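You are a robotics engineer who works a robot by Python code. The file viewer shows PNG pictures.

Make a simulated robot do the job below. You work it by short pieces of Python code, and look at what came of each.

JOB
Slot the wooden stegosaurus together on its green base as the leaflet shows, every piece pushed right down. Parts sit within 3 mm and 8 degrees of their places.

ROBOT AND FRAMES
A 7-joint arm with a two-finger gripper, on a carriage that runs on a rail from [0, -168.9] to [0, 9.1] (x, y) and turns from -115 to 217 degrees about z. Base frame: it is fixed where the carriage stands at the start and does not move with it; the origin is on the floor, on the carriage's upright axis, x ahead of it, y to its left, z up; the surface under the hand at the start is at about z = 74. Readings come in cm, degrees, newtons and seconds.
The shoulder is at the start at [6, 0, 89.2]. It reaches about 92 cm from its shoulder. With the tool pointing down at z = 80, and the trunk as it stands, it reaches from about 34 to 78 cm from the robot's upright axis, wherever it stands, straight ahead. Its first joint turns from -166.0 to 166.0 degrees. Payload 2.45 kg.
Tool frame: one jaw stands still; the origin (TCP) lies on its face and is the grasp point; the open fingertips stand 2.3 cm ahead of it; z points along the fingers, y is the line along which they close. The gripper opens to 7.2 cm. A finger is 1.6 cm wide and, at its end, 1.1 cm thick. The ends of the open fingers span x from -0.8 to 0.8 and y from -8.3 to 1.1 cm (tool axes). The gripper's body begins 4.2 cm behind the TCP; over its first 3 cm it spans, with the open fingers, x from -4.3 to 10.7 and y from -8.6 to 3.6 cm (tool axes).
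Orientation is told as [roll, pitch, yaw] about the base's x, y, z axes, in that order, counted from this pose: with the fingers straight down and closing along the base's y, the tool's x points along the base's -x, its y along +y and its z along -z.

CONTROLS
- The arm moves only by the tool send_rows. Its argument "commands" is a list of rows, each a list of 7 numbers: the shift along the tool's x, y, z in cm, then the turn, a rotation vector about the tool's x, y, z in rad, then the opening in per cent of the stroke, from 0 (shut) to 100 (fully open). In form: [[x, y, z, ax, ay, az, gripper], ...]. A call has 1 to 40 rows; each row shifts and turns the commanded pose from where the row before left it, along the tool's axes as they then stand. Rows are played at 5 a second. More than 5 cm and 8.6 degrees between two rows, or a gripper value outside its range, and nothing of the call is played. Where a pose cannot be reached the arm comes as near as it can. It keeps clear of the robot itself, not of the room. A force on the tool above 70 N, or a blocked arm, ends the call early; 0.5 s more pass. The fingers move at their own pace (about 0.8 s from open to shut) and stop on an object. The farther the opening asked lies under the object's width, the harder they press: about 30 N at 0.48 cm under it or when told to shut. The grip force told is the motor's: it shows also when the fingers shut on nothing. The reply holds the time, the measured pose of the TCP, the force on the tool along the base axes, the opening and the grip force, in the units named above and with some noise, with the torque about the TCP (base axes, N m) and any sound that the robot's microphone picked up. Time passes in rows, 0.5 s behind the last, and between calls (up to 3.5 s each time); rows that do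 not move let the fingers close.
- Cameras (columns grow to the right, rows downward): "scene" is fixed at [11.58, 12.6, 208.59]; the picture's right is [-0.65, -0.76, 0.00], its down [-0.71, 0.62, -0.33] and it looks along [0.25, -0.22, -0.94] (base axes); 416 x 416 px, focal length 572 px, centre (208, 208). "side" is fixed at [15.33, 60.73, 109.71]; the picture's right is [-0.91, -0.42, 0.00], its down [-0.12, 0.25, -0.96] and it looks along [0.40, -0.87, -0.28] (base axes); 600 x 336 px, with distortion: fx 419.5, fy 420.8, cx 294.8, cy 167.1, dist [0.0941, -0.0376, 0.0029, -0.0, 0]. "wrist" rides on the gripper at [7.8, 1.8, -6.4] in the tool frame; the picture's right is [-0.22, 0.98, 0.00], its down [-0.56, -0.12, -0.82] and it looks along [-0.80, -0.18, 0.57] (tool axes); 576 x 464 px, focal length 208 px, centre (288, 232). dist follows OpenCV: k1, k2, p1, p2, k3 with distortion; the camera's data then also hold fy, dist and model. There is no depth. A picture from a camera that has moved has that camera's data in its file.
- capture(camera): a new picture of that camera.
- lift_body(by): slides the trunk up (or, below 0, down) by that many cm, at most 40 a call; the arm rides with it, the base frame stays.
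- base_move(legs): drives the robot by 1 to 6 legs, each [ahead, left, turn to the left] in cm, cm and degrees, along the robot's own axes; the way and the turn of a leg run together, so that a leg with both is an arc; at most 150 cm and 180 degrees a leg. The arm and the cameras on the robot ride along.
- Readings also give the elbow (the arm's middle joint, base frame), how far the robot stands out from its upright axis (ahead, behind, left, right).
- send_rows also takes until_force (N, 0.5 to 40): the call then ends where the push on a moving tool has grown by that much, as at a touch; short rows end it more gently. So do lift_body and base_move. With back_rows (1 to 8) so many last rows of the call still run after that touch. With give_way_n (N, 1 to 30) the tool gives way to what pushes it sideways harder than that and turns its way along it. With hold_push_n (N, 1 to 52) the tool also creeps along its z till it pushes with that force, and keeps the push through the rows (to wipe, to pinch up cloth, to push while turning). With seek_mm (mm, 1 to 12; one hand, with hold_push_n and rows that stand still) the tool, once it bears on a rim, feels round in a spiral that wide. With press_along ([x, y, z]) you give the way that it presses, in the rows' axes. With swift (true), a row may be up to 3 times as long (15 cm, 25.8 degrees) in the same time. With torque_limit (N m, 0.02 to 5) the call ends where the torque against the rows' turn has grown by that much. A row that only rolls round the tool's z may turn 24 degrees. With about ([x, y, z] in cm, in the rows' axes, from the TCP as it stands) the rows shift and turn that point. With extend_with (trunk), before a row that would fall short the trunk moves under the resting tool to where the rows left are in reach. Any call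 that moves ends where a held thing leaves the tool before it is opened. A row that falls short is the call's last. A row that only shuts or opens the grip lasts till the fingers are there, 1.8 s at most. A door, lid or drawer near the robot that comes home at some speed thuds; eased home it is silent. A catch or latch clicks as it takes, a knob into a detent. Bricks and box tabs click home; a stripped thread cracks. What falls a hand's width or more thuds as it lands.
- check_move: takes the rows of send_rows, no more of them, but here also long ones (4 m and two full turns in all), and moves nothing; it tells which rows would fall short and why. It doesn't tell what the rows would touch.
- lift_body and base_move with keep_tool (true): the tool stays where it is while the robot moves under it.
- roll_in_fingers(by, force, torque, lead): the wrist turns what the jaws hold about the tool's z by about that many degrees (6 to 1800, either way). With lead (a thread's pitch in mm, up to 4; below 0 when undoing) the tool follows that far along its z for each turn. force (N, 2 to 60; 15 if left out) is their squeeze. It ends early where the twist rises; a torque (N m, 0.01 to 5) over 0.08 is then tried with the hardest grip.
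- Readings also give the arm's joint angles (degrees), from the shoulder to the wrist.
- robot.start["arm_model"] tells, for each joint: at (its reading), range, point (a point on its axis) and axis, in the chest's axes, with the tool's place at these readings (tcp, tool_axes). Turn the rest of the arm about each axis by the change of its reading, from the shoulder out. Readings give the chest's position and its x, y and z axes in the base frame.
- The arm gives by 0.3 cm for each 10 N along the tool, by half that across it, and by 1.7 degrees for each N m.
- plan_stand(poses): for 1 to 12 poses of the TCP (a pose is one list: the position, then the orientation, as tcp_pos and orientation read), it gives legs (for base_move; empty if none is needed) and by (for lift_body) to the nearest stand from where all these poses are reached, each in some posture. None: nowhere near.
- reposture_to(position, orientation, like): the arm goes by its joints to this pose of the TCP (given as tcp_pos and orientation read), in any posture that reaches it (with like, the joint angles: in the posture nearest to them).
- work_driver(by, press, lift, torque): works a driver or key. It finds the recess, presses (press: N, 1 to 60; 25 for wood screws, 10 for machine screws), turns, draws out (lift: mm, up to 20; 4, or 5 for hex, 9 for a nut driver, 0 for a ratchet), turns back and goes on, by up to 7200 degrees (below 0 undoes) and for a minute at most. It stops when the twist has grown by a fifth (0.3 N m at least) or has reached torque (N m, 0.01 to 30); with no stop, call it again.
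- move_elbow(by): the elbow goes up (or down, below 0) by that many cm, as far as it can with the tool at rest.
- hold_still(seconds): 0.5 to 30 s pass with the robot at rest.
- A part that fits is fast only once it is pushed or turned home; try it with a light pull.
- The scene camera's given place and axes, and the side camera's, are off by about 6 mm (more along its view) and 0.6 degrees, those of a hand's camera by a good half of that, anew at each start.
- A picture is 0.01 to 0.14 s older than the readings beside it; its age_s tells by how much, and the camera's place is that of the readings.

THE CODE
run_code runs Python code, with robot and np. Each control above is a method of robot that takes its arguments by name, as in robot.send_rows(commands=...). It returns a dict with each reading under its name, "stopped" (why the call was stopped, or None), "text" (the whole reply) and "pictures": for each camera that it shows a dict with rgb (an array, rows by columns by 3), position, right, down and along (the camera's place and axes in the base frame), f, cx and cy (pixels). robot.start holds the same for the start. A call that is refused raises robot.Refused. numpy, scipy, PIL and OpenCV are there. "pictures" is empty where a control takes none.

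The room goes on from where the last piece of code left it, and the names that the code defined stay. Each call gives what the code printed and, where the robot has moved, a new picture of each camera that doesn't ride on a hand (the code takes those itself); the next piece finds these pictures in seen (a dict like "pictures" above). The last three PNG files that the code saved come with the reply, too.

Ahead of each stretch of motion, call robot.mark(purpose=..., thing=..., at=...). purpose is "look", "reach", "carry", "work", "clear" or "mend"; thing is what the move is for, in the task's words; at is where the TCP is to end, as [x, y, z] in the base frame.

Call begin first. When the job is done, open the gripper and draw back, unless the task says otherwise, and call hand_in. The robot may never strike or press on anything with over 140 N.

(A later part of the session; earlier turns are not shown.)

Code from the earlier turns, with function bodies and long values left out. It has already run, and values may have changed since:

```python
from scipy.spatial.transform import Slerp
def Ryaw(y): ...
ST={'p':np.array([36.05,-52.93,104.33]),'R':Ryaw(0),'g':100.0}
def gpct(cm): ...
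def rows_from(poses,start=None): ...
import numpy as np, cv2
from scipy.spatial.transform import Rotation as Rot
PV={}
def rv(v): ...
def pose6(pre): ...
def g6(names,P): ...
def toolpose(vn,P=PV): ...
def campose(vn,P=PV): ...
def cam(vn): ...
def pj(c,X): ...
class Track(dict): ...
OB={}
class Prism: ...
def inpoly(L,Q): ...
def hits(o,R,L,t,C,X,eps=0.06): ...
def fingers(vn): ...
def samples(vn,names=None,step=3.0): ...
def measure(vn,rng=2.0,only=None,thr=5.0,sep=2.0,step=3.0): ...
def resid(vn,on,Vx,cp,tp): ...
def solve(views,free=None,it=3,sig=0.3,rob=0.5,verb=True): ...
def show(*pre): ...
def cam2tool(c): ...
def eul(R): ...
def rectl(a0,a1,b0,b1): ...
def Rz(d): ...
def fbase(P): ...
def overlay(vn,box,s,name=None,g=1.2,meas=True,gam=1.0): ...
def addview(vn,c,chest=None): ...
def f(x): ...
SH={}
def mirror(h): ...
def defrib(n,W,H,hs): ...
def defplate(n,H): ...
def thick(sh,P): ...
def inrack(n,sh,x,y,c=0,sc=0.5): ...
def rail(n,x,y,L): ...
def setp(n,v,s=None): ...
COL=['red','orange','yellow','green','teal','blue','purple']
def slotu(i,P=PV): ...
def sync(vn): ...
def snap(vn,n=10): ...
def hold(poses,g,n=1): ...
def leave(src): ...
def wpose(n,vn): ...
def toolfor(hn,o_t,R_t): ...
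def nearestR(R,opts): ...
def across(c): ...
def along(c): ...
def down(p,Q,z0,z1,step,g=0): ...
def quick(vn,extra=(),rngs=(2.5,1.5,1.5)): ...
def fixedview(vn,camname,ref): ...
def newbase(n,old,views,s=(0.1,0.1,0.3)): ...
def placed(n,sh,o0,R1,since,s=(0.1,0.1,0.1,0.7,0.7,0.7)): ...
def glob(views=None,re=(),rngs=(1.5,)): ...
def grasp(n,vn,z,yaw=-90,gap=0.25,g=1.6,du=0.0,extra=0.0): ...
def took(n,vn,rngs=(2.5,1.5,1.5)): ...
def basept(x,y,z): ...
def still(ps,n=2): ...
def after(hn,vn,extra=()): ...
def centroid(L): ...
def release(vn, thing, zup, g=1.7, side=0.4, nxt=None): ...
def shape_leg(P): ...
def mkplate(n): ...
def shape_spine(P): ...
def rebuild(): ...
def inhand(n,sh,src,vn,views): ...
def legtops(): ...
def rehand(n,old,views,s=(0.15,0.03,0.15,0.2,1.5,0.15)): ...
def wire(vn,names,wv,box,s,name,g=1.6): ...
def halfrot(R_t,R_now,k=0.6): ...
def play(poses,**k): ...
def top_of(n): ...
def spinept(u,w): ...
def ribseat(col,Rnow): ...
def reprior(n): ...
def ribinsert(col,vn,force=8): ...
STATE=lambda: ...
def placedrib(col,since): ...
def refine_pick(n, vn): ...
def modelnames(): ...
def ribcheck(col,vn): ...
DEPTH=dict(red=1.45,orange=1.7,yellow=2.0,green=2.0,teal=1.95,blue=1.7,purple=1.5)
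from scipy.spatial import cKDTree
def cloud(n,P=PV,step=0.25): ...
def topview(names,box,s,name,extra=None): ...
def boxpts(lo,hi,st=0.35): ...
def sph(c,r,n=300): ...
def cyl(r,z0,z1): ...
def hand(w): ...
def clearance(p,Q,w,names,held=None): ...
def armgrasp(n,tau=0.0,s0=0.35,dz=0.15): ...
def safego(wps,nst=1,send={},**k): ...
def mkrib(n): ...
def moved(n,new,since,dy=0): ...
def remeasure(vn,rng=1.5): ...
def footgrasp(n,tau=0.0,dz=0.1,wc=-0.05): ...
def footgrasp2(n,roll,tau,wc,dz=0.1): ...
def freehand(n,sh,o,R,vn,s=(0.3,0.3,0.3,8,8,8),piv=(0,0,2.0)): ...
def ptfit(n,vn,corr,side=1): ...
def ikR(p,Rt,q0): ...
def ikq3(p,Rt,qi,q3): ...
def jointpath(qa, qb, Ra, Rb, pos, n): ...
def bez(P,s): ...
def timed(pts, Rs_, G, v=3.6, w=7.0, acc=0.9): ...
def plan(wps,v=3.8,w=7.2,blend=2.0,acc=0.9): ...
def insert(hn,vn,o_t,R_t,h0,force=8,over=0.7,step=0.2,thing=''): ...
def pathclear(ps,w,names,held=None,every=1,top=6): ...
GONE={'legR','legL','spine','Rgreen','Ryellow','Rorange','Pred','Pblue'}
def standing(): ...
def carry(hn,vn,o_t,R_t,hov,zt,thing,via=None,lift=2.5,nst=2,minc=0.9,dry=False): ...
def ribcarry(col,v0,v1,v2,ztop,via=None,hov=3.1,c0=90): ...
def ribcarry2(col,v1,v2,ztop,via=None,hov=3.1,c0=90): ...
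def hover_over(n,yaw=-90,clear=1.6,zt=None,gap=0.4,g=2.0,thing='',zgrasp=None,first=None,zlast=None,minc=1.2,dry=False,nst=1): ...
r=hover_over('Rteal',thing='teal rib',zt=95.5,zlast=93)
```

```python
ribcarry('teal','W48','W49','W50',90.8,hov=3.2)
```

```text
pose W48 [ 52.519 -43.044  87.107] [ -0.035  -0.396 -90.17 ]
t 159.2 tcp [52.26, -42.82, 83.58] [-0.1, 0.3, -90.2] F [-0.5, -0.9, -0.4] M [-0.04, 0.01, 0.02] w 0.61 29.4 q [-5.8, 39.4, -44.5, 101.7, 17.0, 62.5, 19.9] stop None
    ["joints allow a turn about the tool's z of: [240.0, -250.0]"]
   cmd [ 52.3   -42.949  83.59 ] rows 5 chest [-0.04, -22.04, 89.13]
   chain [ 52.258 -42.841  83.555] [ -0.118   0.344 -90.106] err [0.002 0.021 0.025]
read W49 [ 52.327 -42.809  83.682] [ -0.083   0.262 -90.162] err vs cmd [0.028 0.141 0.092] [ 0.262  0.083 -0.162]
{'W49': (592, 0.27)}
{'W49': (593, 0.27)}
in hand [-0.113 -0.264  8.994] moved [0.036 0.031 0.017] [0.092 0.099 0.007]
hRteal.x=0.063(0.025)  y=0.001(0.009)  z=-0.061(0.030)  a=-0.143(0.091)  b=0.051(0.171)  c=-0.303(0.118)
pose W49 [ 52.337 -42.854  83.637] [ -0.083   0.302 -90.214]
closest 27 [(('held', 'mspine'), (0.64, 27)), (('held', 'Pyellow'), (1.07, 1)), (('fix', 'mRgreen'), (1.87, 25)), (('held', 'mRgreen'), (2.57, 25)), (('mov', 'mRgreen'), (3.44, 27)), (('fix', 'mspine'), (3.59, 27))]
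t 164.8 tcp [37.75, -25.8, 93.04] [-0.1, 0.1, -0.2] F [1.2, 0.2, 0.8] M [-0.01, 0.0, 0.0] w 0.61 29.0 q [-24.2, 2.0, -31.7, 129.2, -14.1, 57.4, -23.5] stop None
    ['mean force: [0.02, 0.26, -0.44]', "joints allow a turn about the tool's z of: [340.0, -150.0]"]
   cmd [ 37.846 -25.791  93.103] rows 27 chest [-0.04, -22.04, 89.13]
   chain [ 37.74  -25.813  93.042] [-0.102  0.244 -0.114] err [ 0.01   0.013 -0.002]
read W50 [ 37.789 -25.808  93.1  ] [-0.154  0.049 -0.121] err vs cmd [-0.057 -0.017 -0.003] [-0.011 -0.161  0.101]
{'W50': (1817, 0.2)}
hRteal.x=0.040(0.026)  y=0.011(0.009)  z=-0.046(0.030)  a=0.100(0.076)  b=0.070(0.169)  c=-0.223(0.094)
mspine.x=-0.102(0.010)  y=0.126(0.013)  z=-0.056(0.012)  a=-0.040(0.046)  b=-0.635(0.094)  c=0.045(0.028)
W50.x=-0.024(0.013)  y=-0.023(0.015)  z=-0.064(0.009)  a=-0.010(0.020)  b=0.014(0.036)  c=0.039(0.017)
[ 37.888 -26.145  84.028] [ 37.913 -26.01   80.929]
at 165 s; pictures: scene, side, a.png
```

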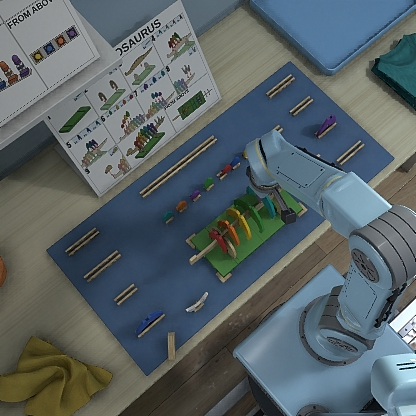

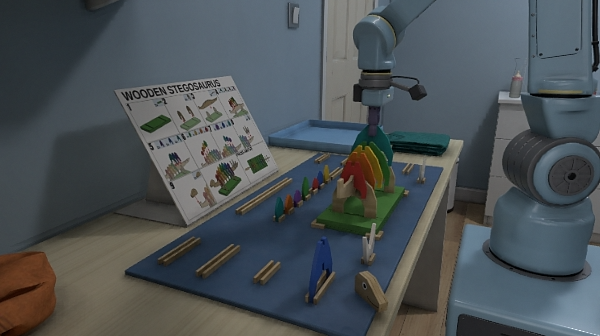

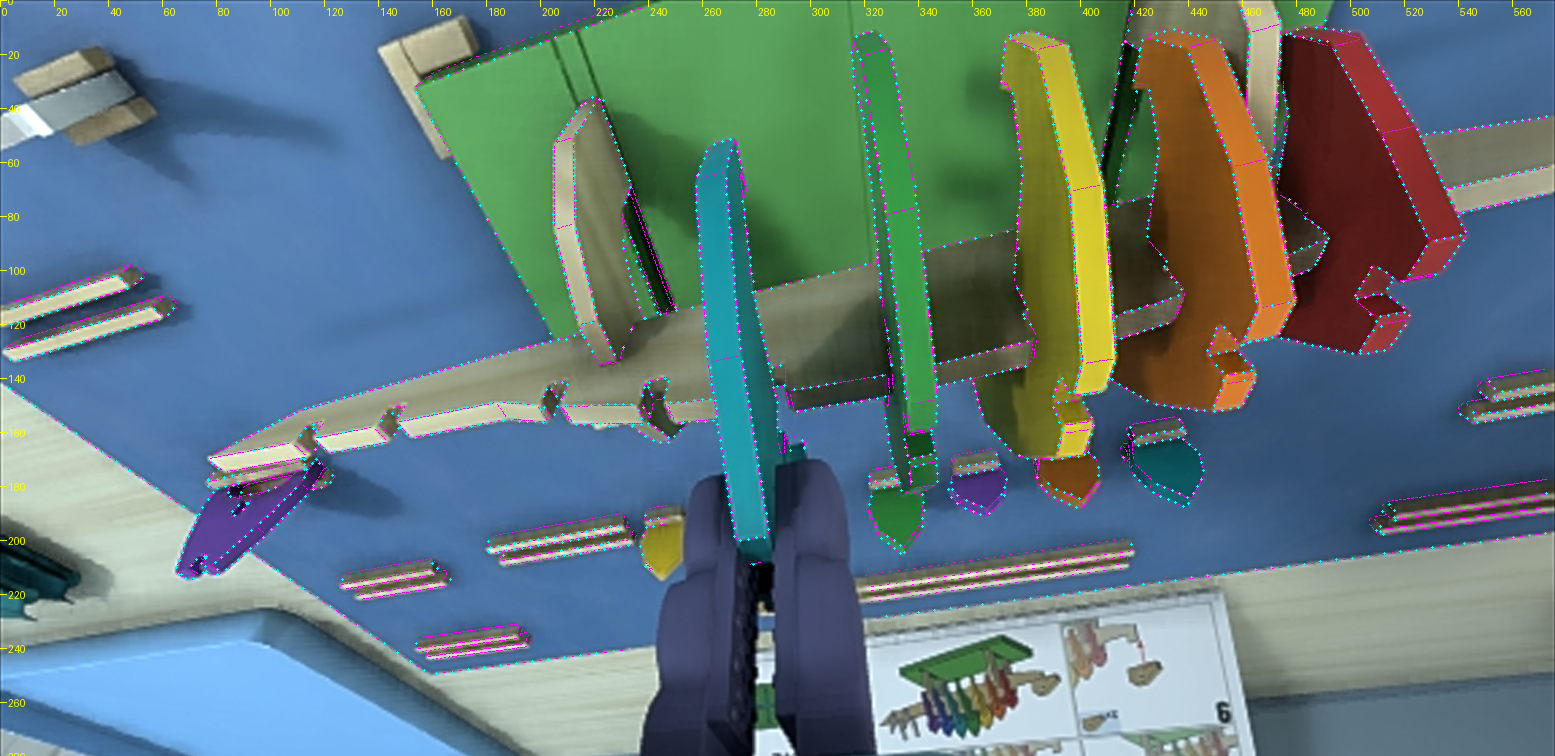

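```python
r=ribinsert('teal','W50');d=ribcheck('teal','W51');overlay('W51',(0,0,576,280),2.7,'a.png',g=1.3)
```

```text
slot off [ 0.037  0.112 -3.099]
pose W50 [ 37.765 -25.831  93.036] [-0.165  0.063 -0.082]
to [ 37.807 -25.73   89.938] [-0.006  0.14  -0.14 ] shift [ 0.042  0.101 -3.098] [ 0.159  0.077 -0.058]
t 168.3 tcp [37.81, -25.73, 89.81] [-0.1, 0.1, -0.2] F [0.3, 0.7, 0.6] M [0.02, -0.01, 0.02] w 0.61 30.3 q [-22.9, 5.6, -31.5, 132.4, -9.1, 50.1, -24.6] stop stopped in row 15: the force on the tool changed by as much as was asked; the commanded pose now lies on the row's line, as far along as the tool got
    ["joints allow a turn about the tool's z of: [340.0, -150.0]", "stopped in row 15: the force on the tool changed by as much as was asked; the commanded pose now lies on the row's line, as far along as the tool got"]
   cmd [ 37.81 -25.73  89.81] rows 15 chest [-0.04, -22.04, 89.12]
   chain [ 37.771 -25.707  89.81 ] [ 0.056  0.321 -0.172] err [ 0.039 -0.023  0.   ]
height over seat -0.12787338094541667
read W51 [ 37.829 -25.788  89.906] [-0.14   0.1   -0.087] err vs cmd [ 0.019 -0.058  0.096] [-0.04  -0.     0.113]
{'W51': (1798, 0.21)}
rib minus seat [ 0.01  -0.031 -0.096] rot [-0.202 -0.047  0.269]
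mspine.x=-0.073(0.012)  y=0.065(0.013)  z=-0.061(0.010)  a=-0.025(0.036)  b=-1.018(0.109)  c=-0.032(0.030)
at 168 s; pictures: scene, side, a.png
```

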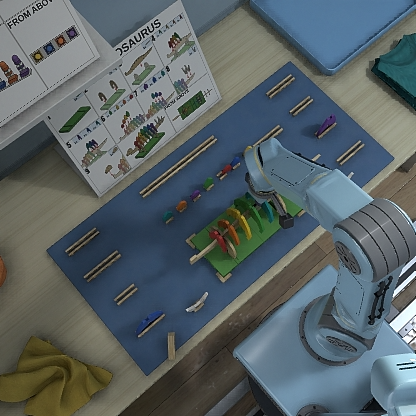

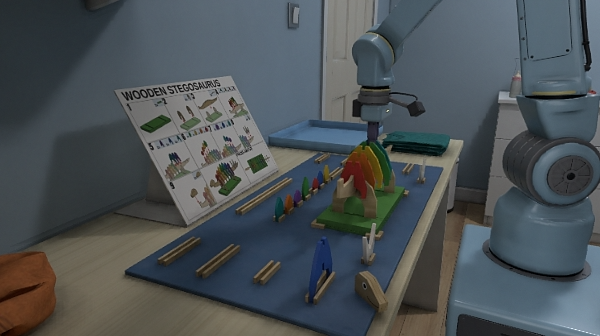

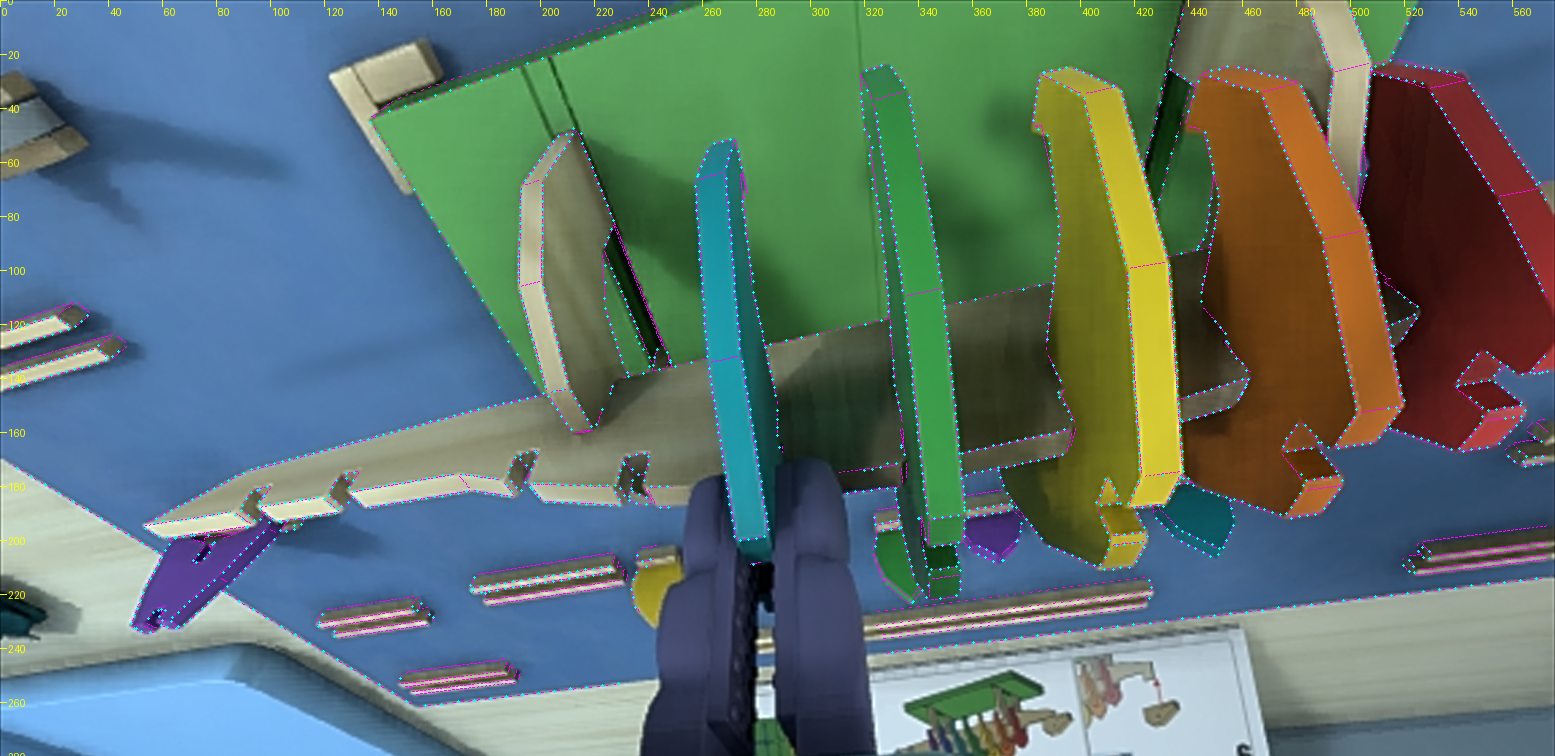

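```python
r=release('W51','teal rib',93.4,g=1.4,side=0.35)
ob=placedrib('teal',set())
r=hover_over('Rblue',thing='blue rib',zt=95.6,zlast=93.5)
if r:
    snap('W52'); refine_pick('Rblue','W52')
    overlay('W52',(0,0,576,464),1.8,'a.png',g=1.3)
```

```text
pose W51 [ 37.802 -25.814  89.847] [-0.153  0.092 -0.066]
t 169.9 tcp [37.65, -25.5, 93.36] [-0.1, 0.1, -0.2] F [0.4, 0.0, 1.1] M [-0.01, -0.01, 0.05] w 1.39 0.1 q [-24.1, 1.5, -30.8, 128.9, -14.8, 58.4, -22.8] stop None
    ["joints allow a turn about the tool's z of: [190.0, -150.0]"]
   cmd [ 37.803 -25.464  93.4  ] rows 5 chest [-0.05, -22.04, 89.13]
   chain [ 37.786 -25.37   93.364] [ 0.056  0.321 -0.172] err [-0.136 -0.13  -0.004]
closest 21 [(('fix', 'Rblue'), (1.64, 20)), (('mov', 'Rblue'), (1.93, 21)), (('fix', 'mRteal'), (1.99, 1)), (('fix', 'mRgreen'), (2.09, 1)), (('mov', 'mRteal'), (2.18, 1)), (('mov', 'mRyellow'), (3.27, 6))]
t 174.4 tcp [35.56, 9.95, 86.58] [-0.2, 0.0, -90.0] F [0.5, -0.4, 0.9] M [0.01, -0.02, -0.01] w 1.96 0.0 q [-56.6, 21.9, -11.7, 114.8, -7.0, 51.4, 117.5] stop None
    ["joints allow a turn about the tool's z of: [180.0, -330.0]"]
   cmd [35.66  10.056 86.502] rows 21 chest [-0.04, -22.04, 89.18]
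   chain [35.682 10.178 86.604] [ -0.23    0.209 -90.107] err [-0.122 -0.228 -0.024]
read W52 [35.539  9.986 86.582] [ -0.24   -0.062 -90.029] err vs cmd [-0.12  -0.07   0.081] [-0.062  0.24  -0.029]
{'W52': (730, 0.17)}
Rblue.x=34.989(0.021)  y=10.046(0.020)  c=0.135(0.104)  b=0.138(0.084)
sRblue.W=3.891(0.011)  H=7.977(0.010)  hs=4.410(0.016)  b1=3.006(0.015)  b2u=2.156(0.020)  b2w=2.498(0.019)  b3u=3.134(0.074)  o0u=3.686(0.031)  o1w=2.416(0.035)  o2u=2.727(0.018)  o2w=5.555(0.034)  o3u=1.090(0.007)  d=0.905(0.014)  b3w=0.849(0.131)  b4u=3.184(0.056)
W52.x=-0.007(0.018)  y=0.033(0.017)  z=-0.036(0.014)  a=0.017(0.028)  b=0.015(0.035)  c=-0.020(0.023)
at 174 s; pictures: scene, side, a.png
```

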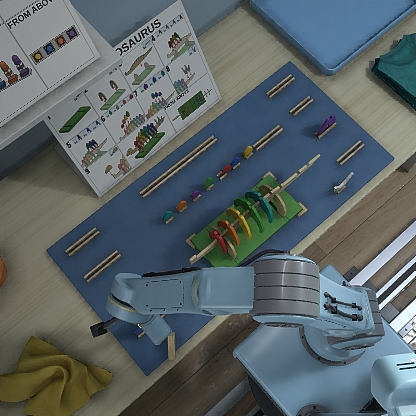

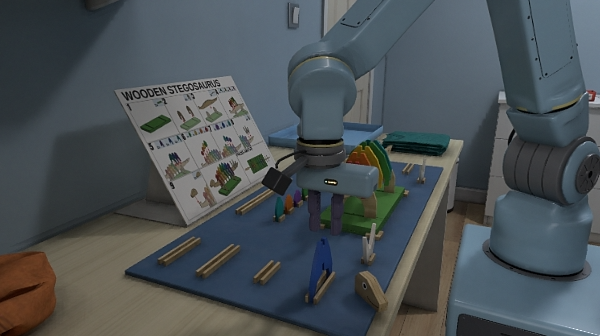

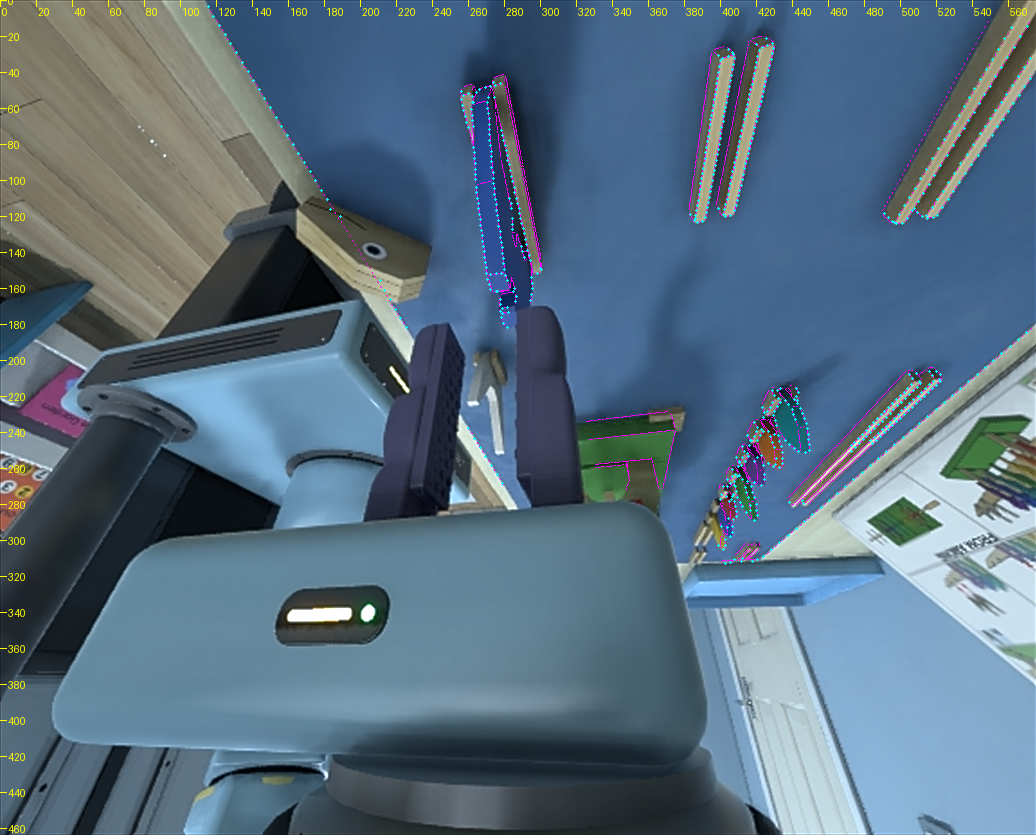

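```python
ribcarry('blue','W52','W53','W54',91.7,hov=3.2)
```

```text
pose W52 [35.533 10.019 86.546] [ -0.254  -0.045 -90.049]
t 176.2 tcp [35.47, 10.13, 83.16] [0.1, 0.3, -90.0] F [0.7, -0.3, 0.1] M [0.03, 0.06, 0.01] w 0.62 29.4 q [-56.2, 24.9, -11.1, 117.3, -3.7, 44.3, 118.5] stop None
    ["joints allow a turn about the tool's z of: [180.0, -340.0]"]
   cmd [35.305 10.046 83.204] rows 5 chest [-0.04, -22.04, 89.18]
   chain [35.456 10.221 83.262] [  0.025   0.254 -90.058] err [ 0.014 -0.091 -0.102]
read W53 [35.427 10.067 83.205] [  0.1     0.328 -90.012] err vs cmd [0.122 0.02  0.001] [ 0.328 -0.1   -0.012]
{'W53': (706, 0.17)}
{'W53': (704, 0.17)}
in hand [-0.038 -0.302  8.577] moved [0.103 0.036 0.014] [ 0.188 -0.004  0.226]
hRblue.x=0.010(0.030)  y=0.009(0.010)  z=0.000(0.034)  a=0.194(0.112)  b=0.164(0.199)  c=-0.389(0.134)
pose W53 [35.385 10.067 83.218] [  0.057   0.352 -90.028]
closest 27 [(('held', 'mspine'), (0.56, 25)), (('held', 'mlegR'), (1.42, 27)), (('fix', 'mRteal'), (1.71, 25)), (('held', 'mRteal'), (2.63, 27)), (('held', 'mRyellow'), (3.25, 16)), (('held', 'mRgreen'), (3.26, 17))]
t 181.8 tcp [37.95, -28.83, 92.82] [-0.1, 0.4, -0.1] F [0.3, -0.3, 0.0] M [0.04, -0.03, 0.0] w 0.62 28.9 q [-27.2, 3.8, -41.0, 128.4, -12.2, 57.2, -30.8] stop None
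    ['mean force: [0.09, -0.25, -0.1]', "joints allow a turn about the tool's z of: [340.0, -140.0]"]
   cmd [ 37.906 -28.998  92.692] rows 27 chest [-0.04, -22.04, 89.18]
   chain [ 37.962 -28.83   92.801] [ 0.094  0.197 -0.452] err [-0.012 -0.     0.019]
read W54 [ 37.957 -28.901  92.835] [-0.149  0.288 -0.208] err vs cmd [0.051 0.097 0.143] [-0.34   0.125  0.216]
{'W54': (1749, 0.21)}
hRblue.x=0.001(0.027)  y=0.012(0.010)  z=0.008(0.031)  a=0.071(0.087)  b=-0.060(0.167)  c=-0.296(0.121)
mspine.x=-0.085(0.013)  y=0.091(0.014)  z=-0.036(0.014)  a=0.070(0.052)  b=-0.682(0.118)  c=0.008(0.035)
W54.x=0.000(0.013)  y=-0.050(0.017)  z=-0.047(0.011)  a=-0.009(0.023)  b=-0.058(0.037)  c=-0.045(0.020)
[ 37.999 -29.258  84.204] [ 37.932 -29.252  80.928]
at 182 s; pictures: scene, side, a.png
```

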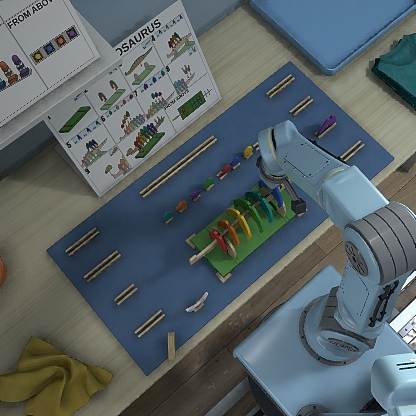

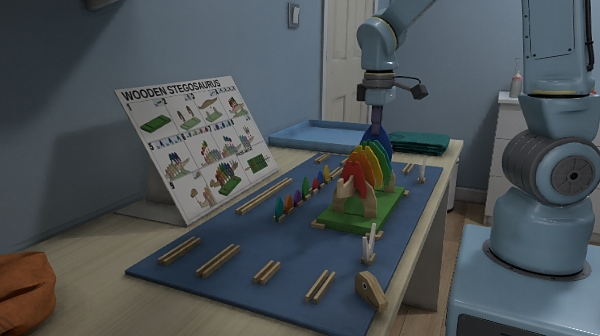

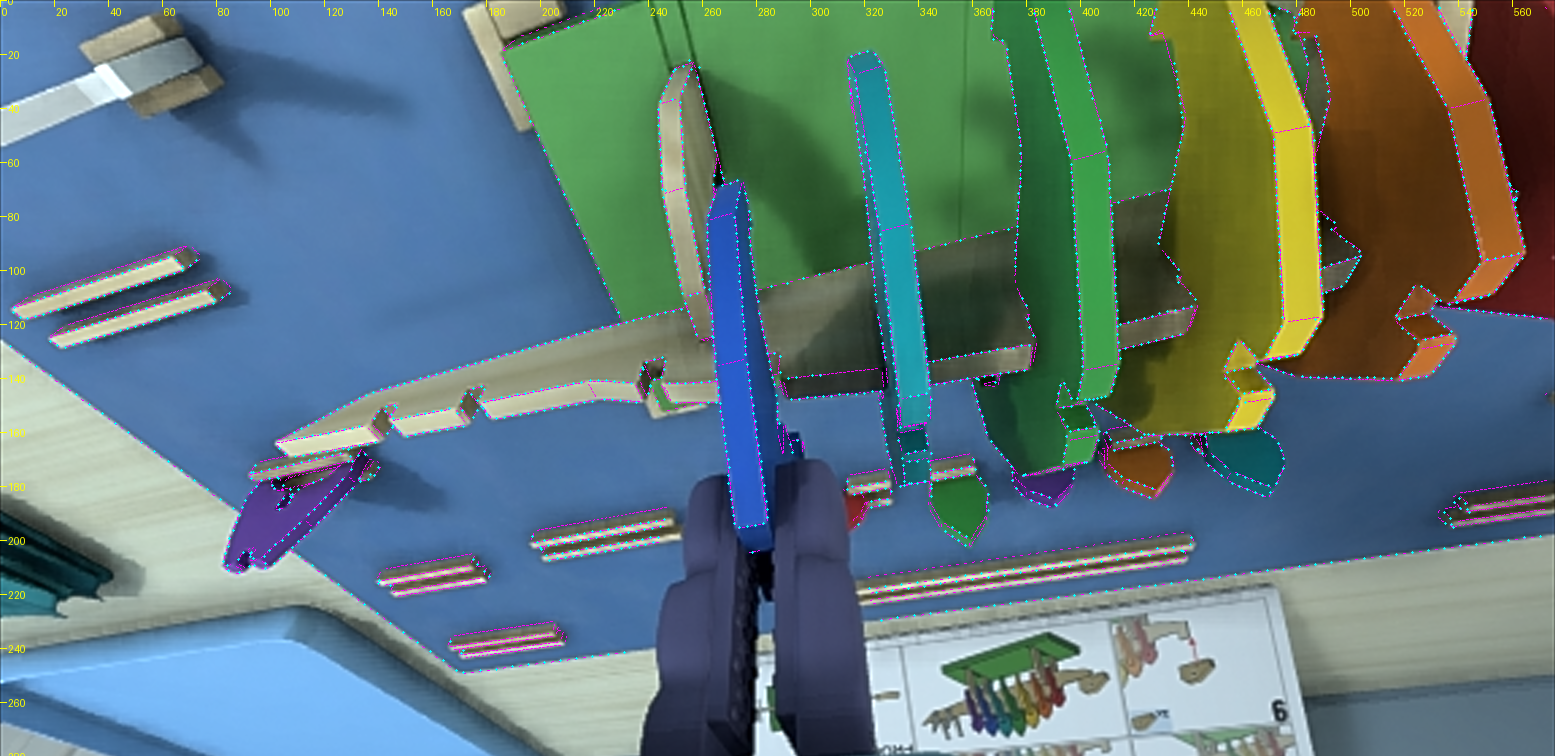

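```python
r=ribinsert('blue','W54');d=ribcheck('blue','W55');overlay('W55',(0,0,576,280),2.7,'a.png',g=1.3)
```

```text
slot off [-0.055 -0.011 -3.277]
pose W54 [ 37.958 -28.951  92.788] [-0.157  0.23  -0.253]
to [ 37.91  -28.972  89.513] [-0.022  0.325 -0.274] shift [-0.048 -0.021 -3.276] [ 0.136  0.094 -0.022]
t 185.2 tcp [37.89, -28.87, 89.4] [-0.1, 0.4, -0.1] F [-0.5, -0.4, 0.7] M [0.0, 0.03, 0.02] w 0.62 30.1 q [-29.3, 8.3, -45.0, 131.7, -4.9, 50.0, -34.4] stop stopped in row 15: the force on the tool changed by as much as was asked; the commanded pose now lies on the row's line, as far along as the tool got
    ["joints allow a turn about the tool's z of: [350.0, -140.0]", "stopped in row 15: the force on the tool changed by as much as was asked; the commanded pose now lies on the row's line, as far along as the tool got"]
   cmd [ 37.89 -28.87  89.4 ] rows 15 chest [-0.04, -22.04, 89.11]
   chain [ 37.917 -28.833  89.4  ] [ 0.23   0.292 -0.473] err [-0.027 -0.037  0.   ]
height over seat -0.11254340423670328
read W55 [ 37.917 -28.908  89.486] [-0.158  0.286 -0.185] err vs cmd [ 0.027 -0.038  0.086] [-0.058 -0.114 -0.085]
{'W55': (1634, 0.22)}
rib minus seat [-0.005  0.02  -0.013] rot [-0.192 -0.165  0.139]
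mspine.x=-0.066(0.015)  y=0.079(0.015)  z=-0.053(0.014)  a=-0.027(0.042)  b=-0.923(0.123)  c=-0.085(0.038)
at 185 s; pictures: scene, side, a.png
```

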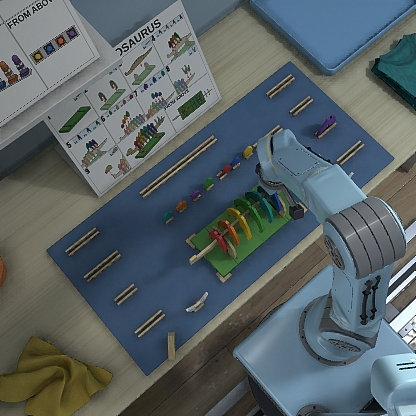

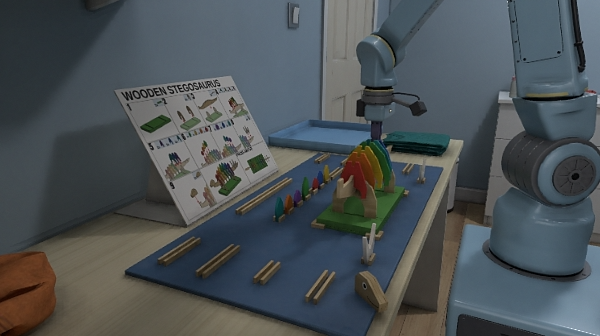

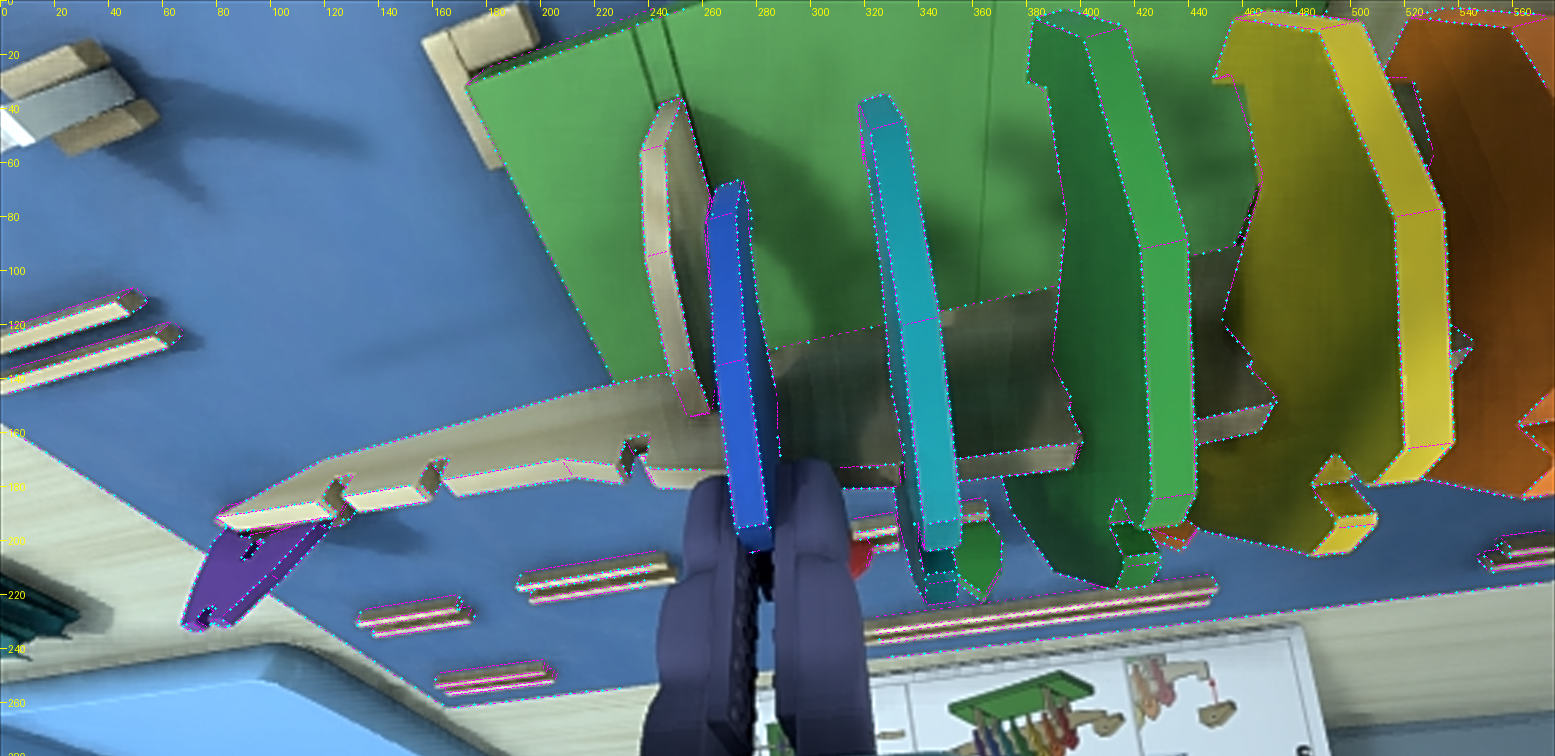

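```python
r=release('W55','blue rib',93.0,g=1.4,side=0.35)
ob=placedrib('blue',set())
r=hover_over('Rpurple',thing='purple rib',zt=94.2,zlast=91.5)
if r:
    snap('W56'); refine_pick('Rpurple','W56')
    overlay('W56',(0,0,576,464),1.8,'a.png',g=1.3)
```

```text
pose W55 [ 37.903 -28.954  89.479] [-0.147  0.249 -0.264]
t 187.3 tcp [37.87, -28.48, 93.0] [0.2, -0.1, -0.2] F [0.1, 0.3, 0.2] M [-0.01, 0.03, 0.02] w 1.4 0.0 q [-31.4, 3.2, -44.9, 128.6, -12.0, 57.4, -30.7] stop None
    ["joints allow a turn about the tool's z of: [340.0, -140.0]"]
   cmd [ 37.905 -28.604  93.   ] rows 5 chest [-0.03, -22.04, 89.12]
   chain [ 37.922 -28.506  92.923] [ 0.23   0.292 -0.473] err [-0.052  0.026  0.077]
closest 20 [(('fix', 'Rpurple'), (1.65, 20)), (('mov', 'Rpurple'), (1.9, 19)), (('fix', 'mRteal'), (1.98, 1)), (('fix', 'mRblue'), (2.15, 1)), (('mov', 'mRblue'), (2.49, 1)), (('fix', 'mspine'), (4.15, 1))]
t 191.5 tcp [44.72, -55.9, 85.61] [0.2, 0.3, -89.9] F [0.1, -0.6, 0.3] M [-0.01, -0.05, 0.0] w 1.98 0.1 q [5.0, 43.4, -56.7, 99.2, 21.4, 71.7, -6.0] stop None
    ["joints allow a turn about the tool's z of: [250.0, -240.0]"]
   cmd [ 44.694 -55.947  85.865] rows 20 chest [-0.04, -22.04, 89.17]
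   chain [ 44.606 -55.827  85.604] [ -0.042   0.377 -90.211] err [ 0.114 -0.073  0.006]
read W56 [ 44.705 -55.897  85.706] [  0.09    0.227 -89.932] err vs cmd [ 0.011  0.05  -0.159] [ 0.227 -0.09   0.067]
{'W56': (582, 0.13)}
Rpurple.x=44.009(0.015)  y=-55.952(0.016)  c=0.070(0.067)  b=0.009(0.054)
sRpurple.W=3.189(0.007)  H=7.347(0.009)  hs=3.781(0.015)  b1=2.386(0.017)  b2u=1.802(0.027)  b2w=1.857(0.032)  b3u=2.441(0.035)  o0u=2.965(0.016)  o1w=2.082(0.025)  o2u=2.200(0.015)  o2w=5.013(0.036)  o3u=1.087(0.005)  d=0.895(0.009)  b3w=0.533(0.051)  b4u=2.277(0.062)
W56.x=0.014(0.015)  y=0.022(0.016)  z=-0.006(0.011)  a=-0.030(0.044)  b=0.032(0.026)  c=-0.029(0.030)
at 192 s; pictures: scene, side, a.png
```

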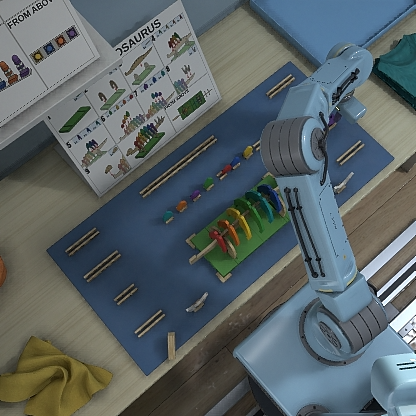

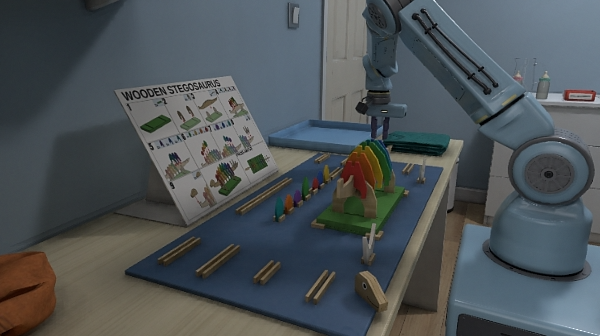

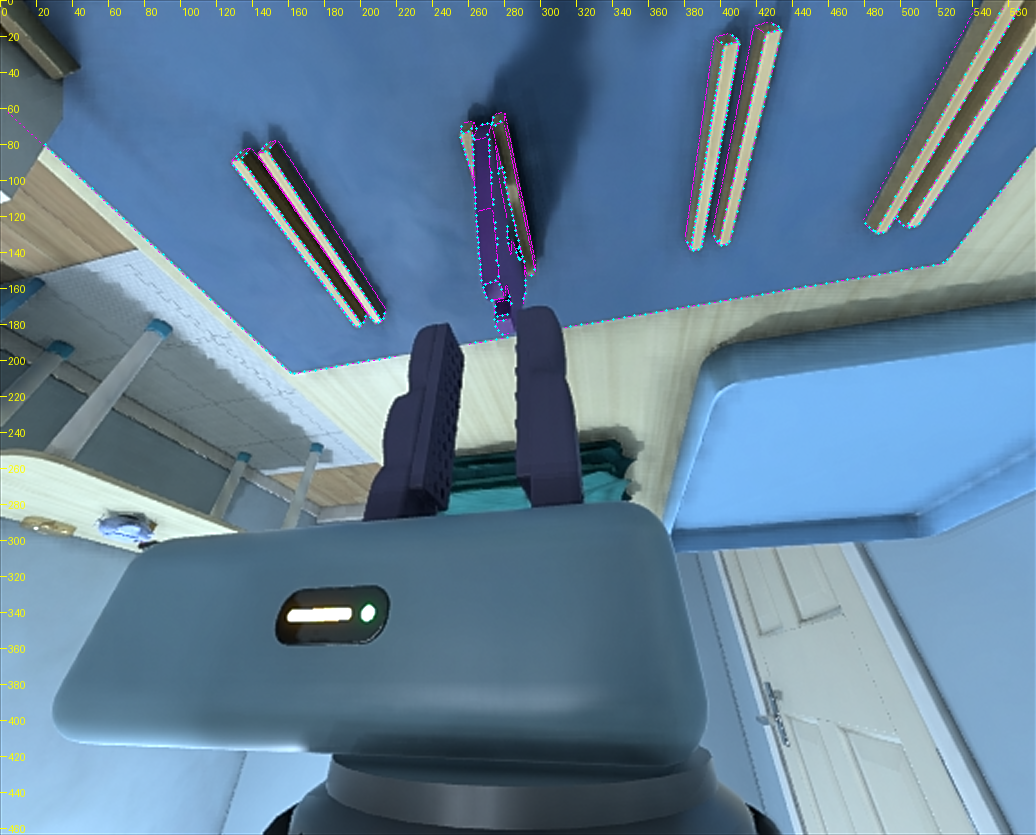

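```python
ribcarry('purple','W56','W57','W58',89.3,hov=3.2)
```

```text
pose W56 [ 44.719 -55.875  85.7  ] [  0.058   0.197 -89.962]
t 193.0 tcp [44.33, -56.06, 82.67] [0.2, 0.4, -89.9] F [0.3, -0.8, 0.0] M [0.0, 0.0, 0.0] w 0.58 29.5 q [6.3, 45.4, -54.7, 101.3, 25.3, 67.5, -7.1] stop None
    ["joints allow a turn about the tool's z of: [250.0, -240.0]"]
   cmd [ 44.309 -55.952  82.778] rows 4 chest [-0.04, -22.04, 89.17]
   chain [ 44.191 -55.893  82.683] [ -0.1     0.18  -90.249] err [ 0.139 -0.167 -0.013]
read W57 [ 44.336 -56.026  82.735] [  0.079   0.269 -89.883] err vs cmd [ 0.027 -0.074 -0.043] [ 0.269 -0.079  0.117]
{'W57': (493, 0.17)}
{'W57': (491, 0.17)}
in hand [ 0.043 -0.26   8.08 ] moved [ 0.057 -0.003  0.008] [ 0.036 -0.241  0.246]
hRpurple.x=0.001(0.030)  y=0.001(0.011)  z=-0.024(0.036)  a=-0.200(0.121)  b=0.048(0.198)  c=-0.283(0.139)
pose W57 [ 44.322 -56.034  82.718] [  0.032   0.257 -89.966]
closest 26 [(('held', 'mspine'), (0.51, 26)), (('held', 'mlegR'), (1.03, 26)), (('fix', 'mRblue'), (1.6, 24)), (('held', 'mRblue'), (2.63, 26)), (('mov', 'mRblue'), (3.29, 24)), (('fix', 'mspine'), (3.4, 26))]
t 198.3 tcp [38.07, -32.02, 91.93] [-0.4, 0.2, -0.5] F [0.2, -0.4, -0.1] M [0.01, -0.02, -0.02] w 0.58 29.0 q [-25.7, 6.6, -46.1, 128.0, -8.8, 55.5, -38.4] stop None
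    ['mean force: [0.25, 0.78, -0.03]', "joints allow a turn about the tool's z of: [350.0, -140.0]"]
   cmd [ 38.012 -32.169  91.821] rows 26 chest [-0.04, -22.04, 89.14]
   chain [ 38.019 -31.985  91.768] [-0.278  0.351 -0.651] err [ 0.051 -0.035  0.162]
read W58 [ 38.049 -32.047  91.96 ] [-0.39   0.141 -0.561] err vs cmd [0.037 0.122 0.139] [-0.19  -0.077 -0.192]
{'W58': (1494, 0.22)}
hRpurple.x=-0.021(0.026)  y=0.009(0.009)  z=-0.008(0.031)  a=-0.131(0.081)  b=0.167(0.160)  c=-0.233(0.118)
mspine.x=-0.092(0.016)  y=0.079(0.015)  z=-0.024(0.016)  a=0.062(0.070)  b=-0.703(0.125)  c=-0.027(0.049)
W58.x=-0.062(0.014)  y=-0.071(0.017)  z=-0.059(0.010)  a=0.015(0.023)  b=0.043(0.038)  c=-0.033(0.019)
[ 37.922 -32.433  83.808] [ 37.931 -32.462  80.556]
at 198 s; pictures: scene, side, a.png
```

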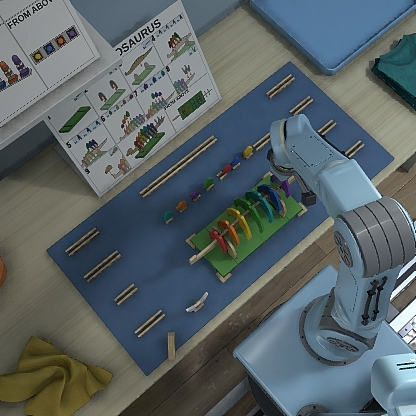

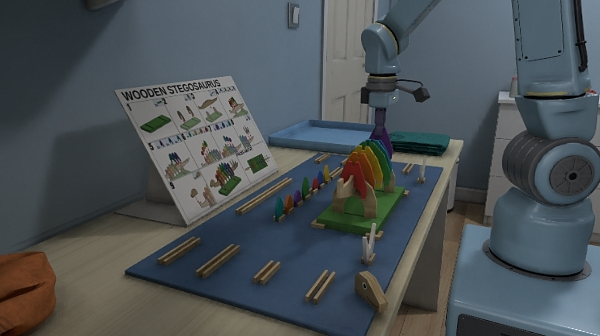

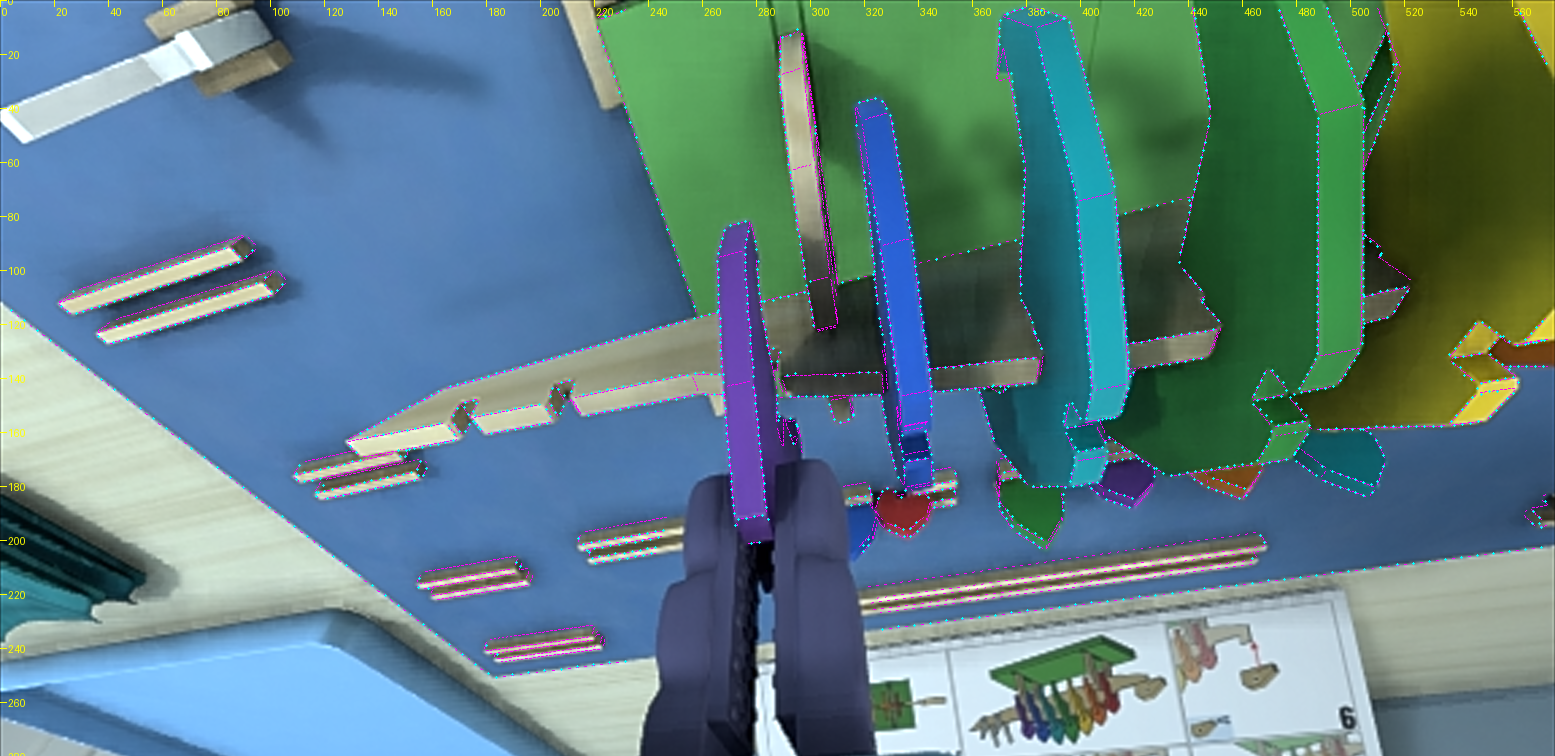

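```python
r=ribinsert('purple','W58');d=ribcheck('purple','W59');overlay('W59',(0,0,576,280),2.7,'a.png',g=1.3)
for c in COL:
    n={'red':'P2red','blue':'P2blue'}.get(c,'P'+c)
    show(n,'sP'+c)
print(SH['sPred'](PV)[0]); print(SH['sPgreen'](PV)[0]); show('g')
```

```text
slot off [ 0.003 -0.045 -3.251]
pose W58 [ 37.987 -32.119  91.901] [-0.375  0.184 -0.594]
to [ 37.985 -32.175  88.651] [-0.229  0.135 -0.393] shift [-0.002 -0.056 -3.251] [ 0.146 -0.051  0.2  ]
t 201.7 tcp [37.97, -32.16, 88.54] [-0.3, 0.3, -0.7] F [0.6, 0.5, 3.2] M [0.0, -0.02, 0.01] w 0.58 29.3 q [-25.0, 11.3, -47.4, 131.0, -1.0, 48.8, -42.9] stop stopped in row 15: the force on the tool changed by as much as was asked; the commanded pose now lies on the row's line, as far along as the tool got
    ["joints allow a turn about the tool's z of: [350.0, -140.0]", "stopped in row 15: the force on the tool changed by as much as was asked; the commanded pose now lies on the row's line, as far along as the tool got"]
   cmd [ 37.97 -32.16  88.54] rows 15 chest [0.01, -21.84, 89.0]
   chain [ 38.006 -32.034  88.54 ] [-0.132  0.301 -0.45 ] err [-0.036 -0.126  0.   ]
height over seat -0.11065107088457182
read W59 [ 37.995 -32.187  88.656] [-0.383  0.166 -0.643] err vs cmd [ 0.025 -0.027  0.116] [-0.085 -0.133  0.058]
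{'W59': (1471, 0.25)}
rib minus seat [-0.012 -0.003 -0.013] rot [-0.158 -0.026 -0.131]
mspine.x=-0.031(0.021)  y=0.028(0.016)  z=-0.052(0.014)  a=0.039(0.053)  b=-0.870(0.127)  c=-0.277(0.052)
P2red.x=52.057(0.019)  y=-28.776(0.017)  c=-0.013(0.516)  b=-0.117(0.332)
sPred.H=3.456(0.015)  b=0.827(0.040)  o1u=1.466(0.015)  o1w=1.521(0.028)  o2u=1.076(0.025)  o2w=2.526(0.032)
Porange.x=52.012(0.017)  y=-13.849(0.014)  c=0.011(0.227)  b=0.070(0.197)
sPorange.H=4.192(0.012)  b=0.898(0.019)  o1u=1.473(0.007)  o1w=1.810(0.017)  o2u=1.086(0.017)  o2w=3.050(0.025)
Pyellow.x=52.003(0.016)  y=-35.864(0.016)  c=-0.121(0.247)  b=0.107(0.171)
sPyellow.H=4.900(0.016)  b=0.879(0.027)  o1u=1.484(0.011)  o1w=2.050(0.039)  o2u=1.134(0.018)  o2w=3.523(0.032)
Pgreen.x=52.009(0.016)  y=-22.636(0.013)  c=-0.158(0.219)  b=0.005(0.141)
sPgreen.H=5.563(0.013)  b=0.874(0.022)  o1u=1.461(0.007)  o1w=2.307(0.030)  o2u=1.106(0.013)  o2w=4.024(0.027)
Pteal.x=52.011(0.018)  y=-9.458(0.017)  c=-0.095(0.267)  b=0.064(0.182)
sPteal.H=5.180(0.017)  b=0.843(0.024)  o1u=1.461(0.017)  o1w=2.124(0.061)  o2u=1.101(0.037)  o2w=3.688(0.061)
P2blue.x=52.009(0.024)  y=-31.638(0.021)  c=0.132(0.574)  b=0.079(0.365)
sPblue.H=4.452(0.028)  b=0.838(0.039)  o1u=1.468(0.020)  o1w=1.948(0.031)  o2u=1.097(0.032)  o2w=3.245(0.057)
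Ppurple.x=52.023(0.019)  y=-18.247(0.014)  c=0.200(0.246)  b=-0.261(0.265)
sPpurple.H=3.754(0.013)  b=0.854(0.018)  o1u=1.469(0.006)  o1w=1.631(0.017)  o2u=1.082(0.011)  o2w=2.754(0.019)
[(0.3369083659865218, np.float64(0.7528835015453261)), (0.3369083659865218, np.float64(0.1235874119571202)), (0.44159656818353477, 0.0), (0.8269054395413937, 0.0), (1.465618334603835, np.float64(1.5209359422546502)), (1.0756305682658542, np.float64(2.525871000630295)), (0.0, np.float64(3.4555879268494882)), (np.float64(-1.0756305682658542), np.float64(2.525871000630295)), (np.float64(-1.465618334603835), np.float64(1.5209359422546502)), (np.float64(-0.8269054395413937), 0.0), (np.float64(-0.44159656818353477), 0.0), (np.float64(-0.3369083659865218), np.float64(0.1235874119571202)), (np.float64(-0.3369083659865218), np.float64(0.7528835015453261))]
[(0.3369083659865218, np.float64(0.7528835015453261)), (0.3369083659865218, np.float64(0.1235874119571202)), (0.44159656818353477, 0.0), (0.8738506147685041, 0.0), (1.4612282964739818, np.float64(2.3072593892982036)), (1.1056632668726267, np.float64(4.024380097778387)), (0.0, np.float64(5.563436011103694)), (np.float64(-1.1056632668726267), np.float64(4.024380097778387)), (np.float64(-1.4612282964739818), np.float64(2.3072593892982036)), (np.float64(-0.8738506147685041), 0.0), (np.float64(-0.44159656818353477), 0.0), (np.float64(-0.3369083659865218), np.float64(0.1235874119571202)), (np.float64(-0.3369083659865218), np.float64(0.7528835015453261))]
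g.t=0.572(0.001)  sw=0.674(0.002)  rg=0.760(0.002)  rw=0.461(0.002)  rh=1.050(0.007)  cw=0.105(0.003)  cd=0.124(0.005)  pd=0.753(0.024)
at 202 s; pictures: scene, side, a.png
```

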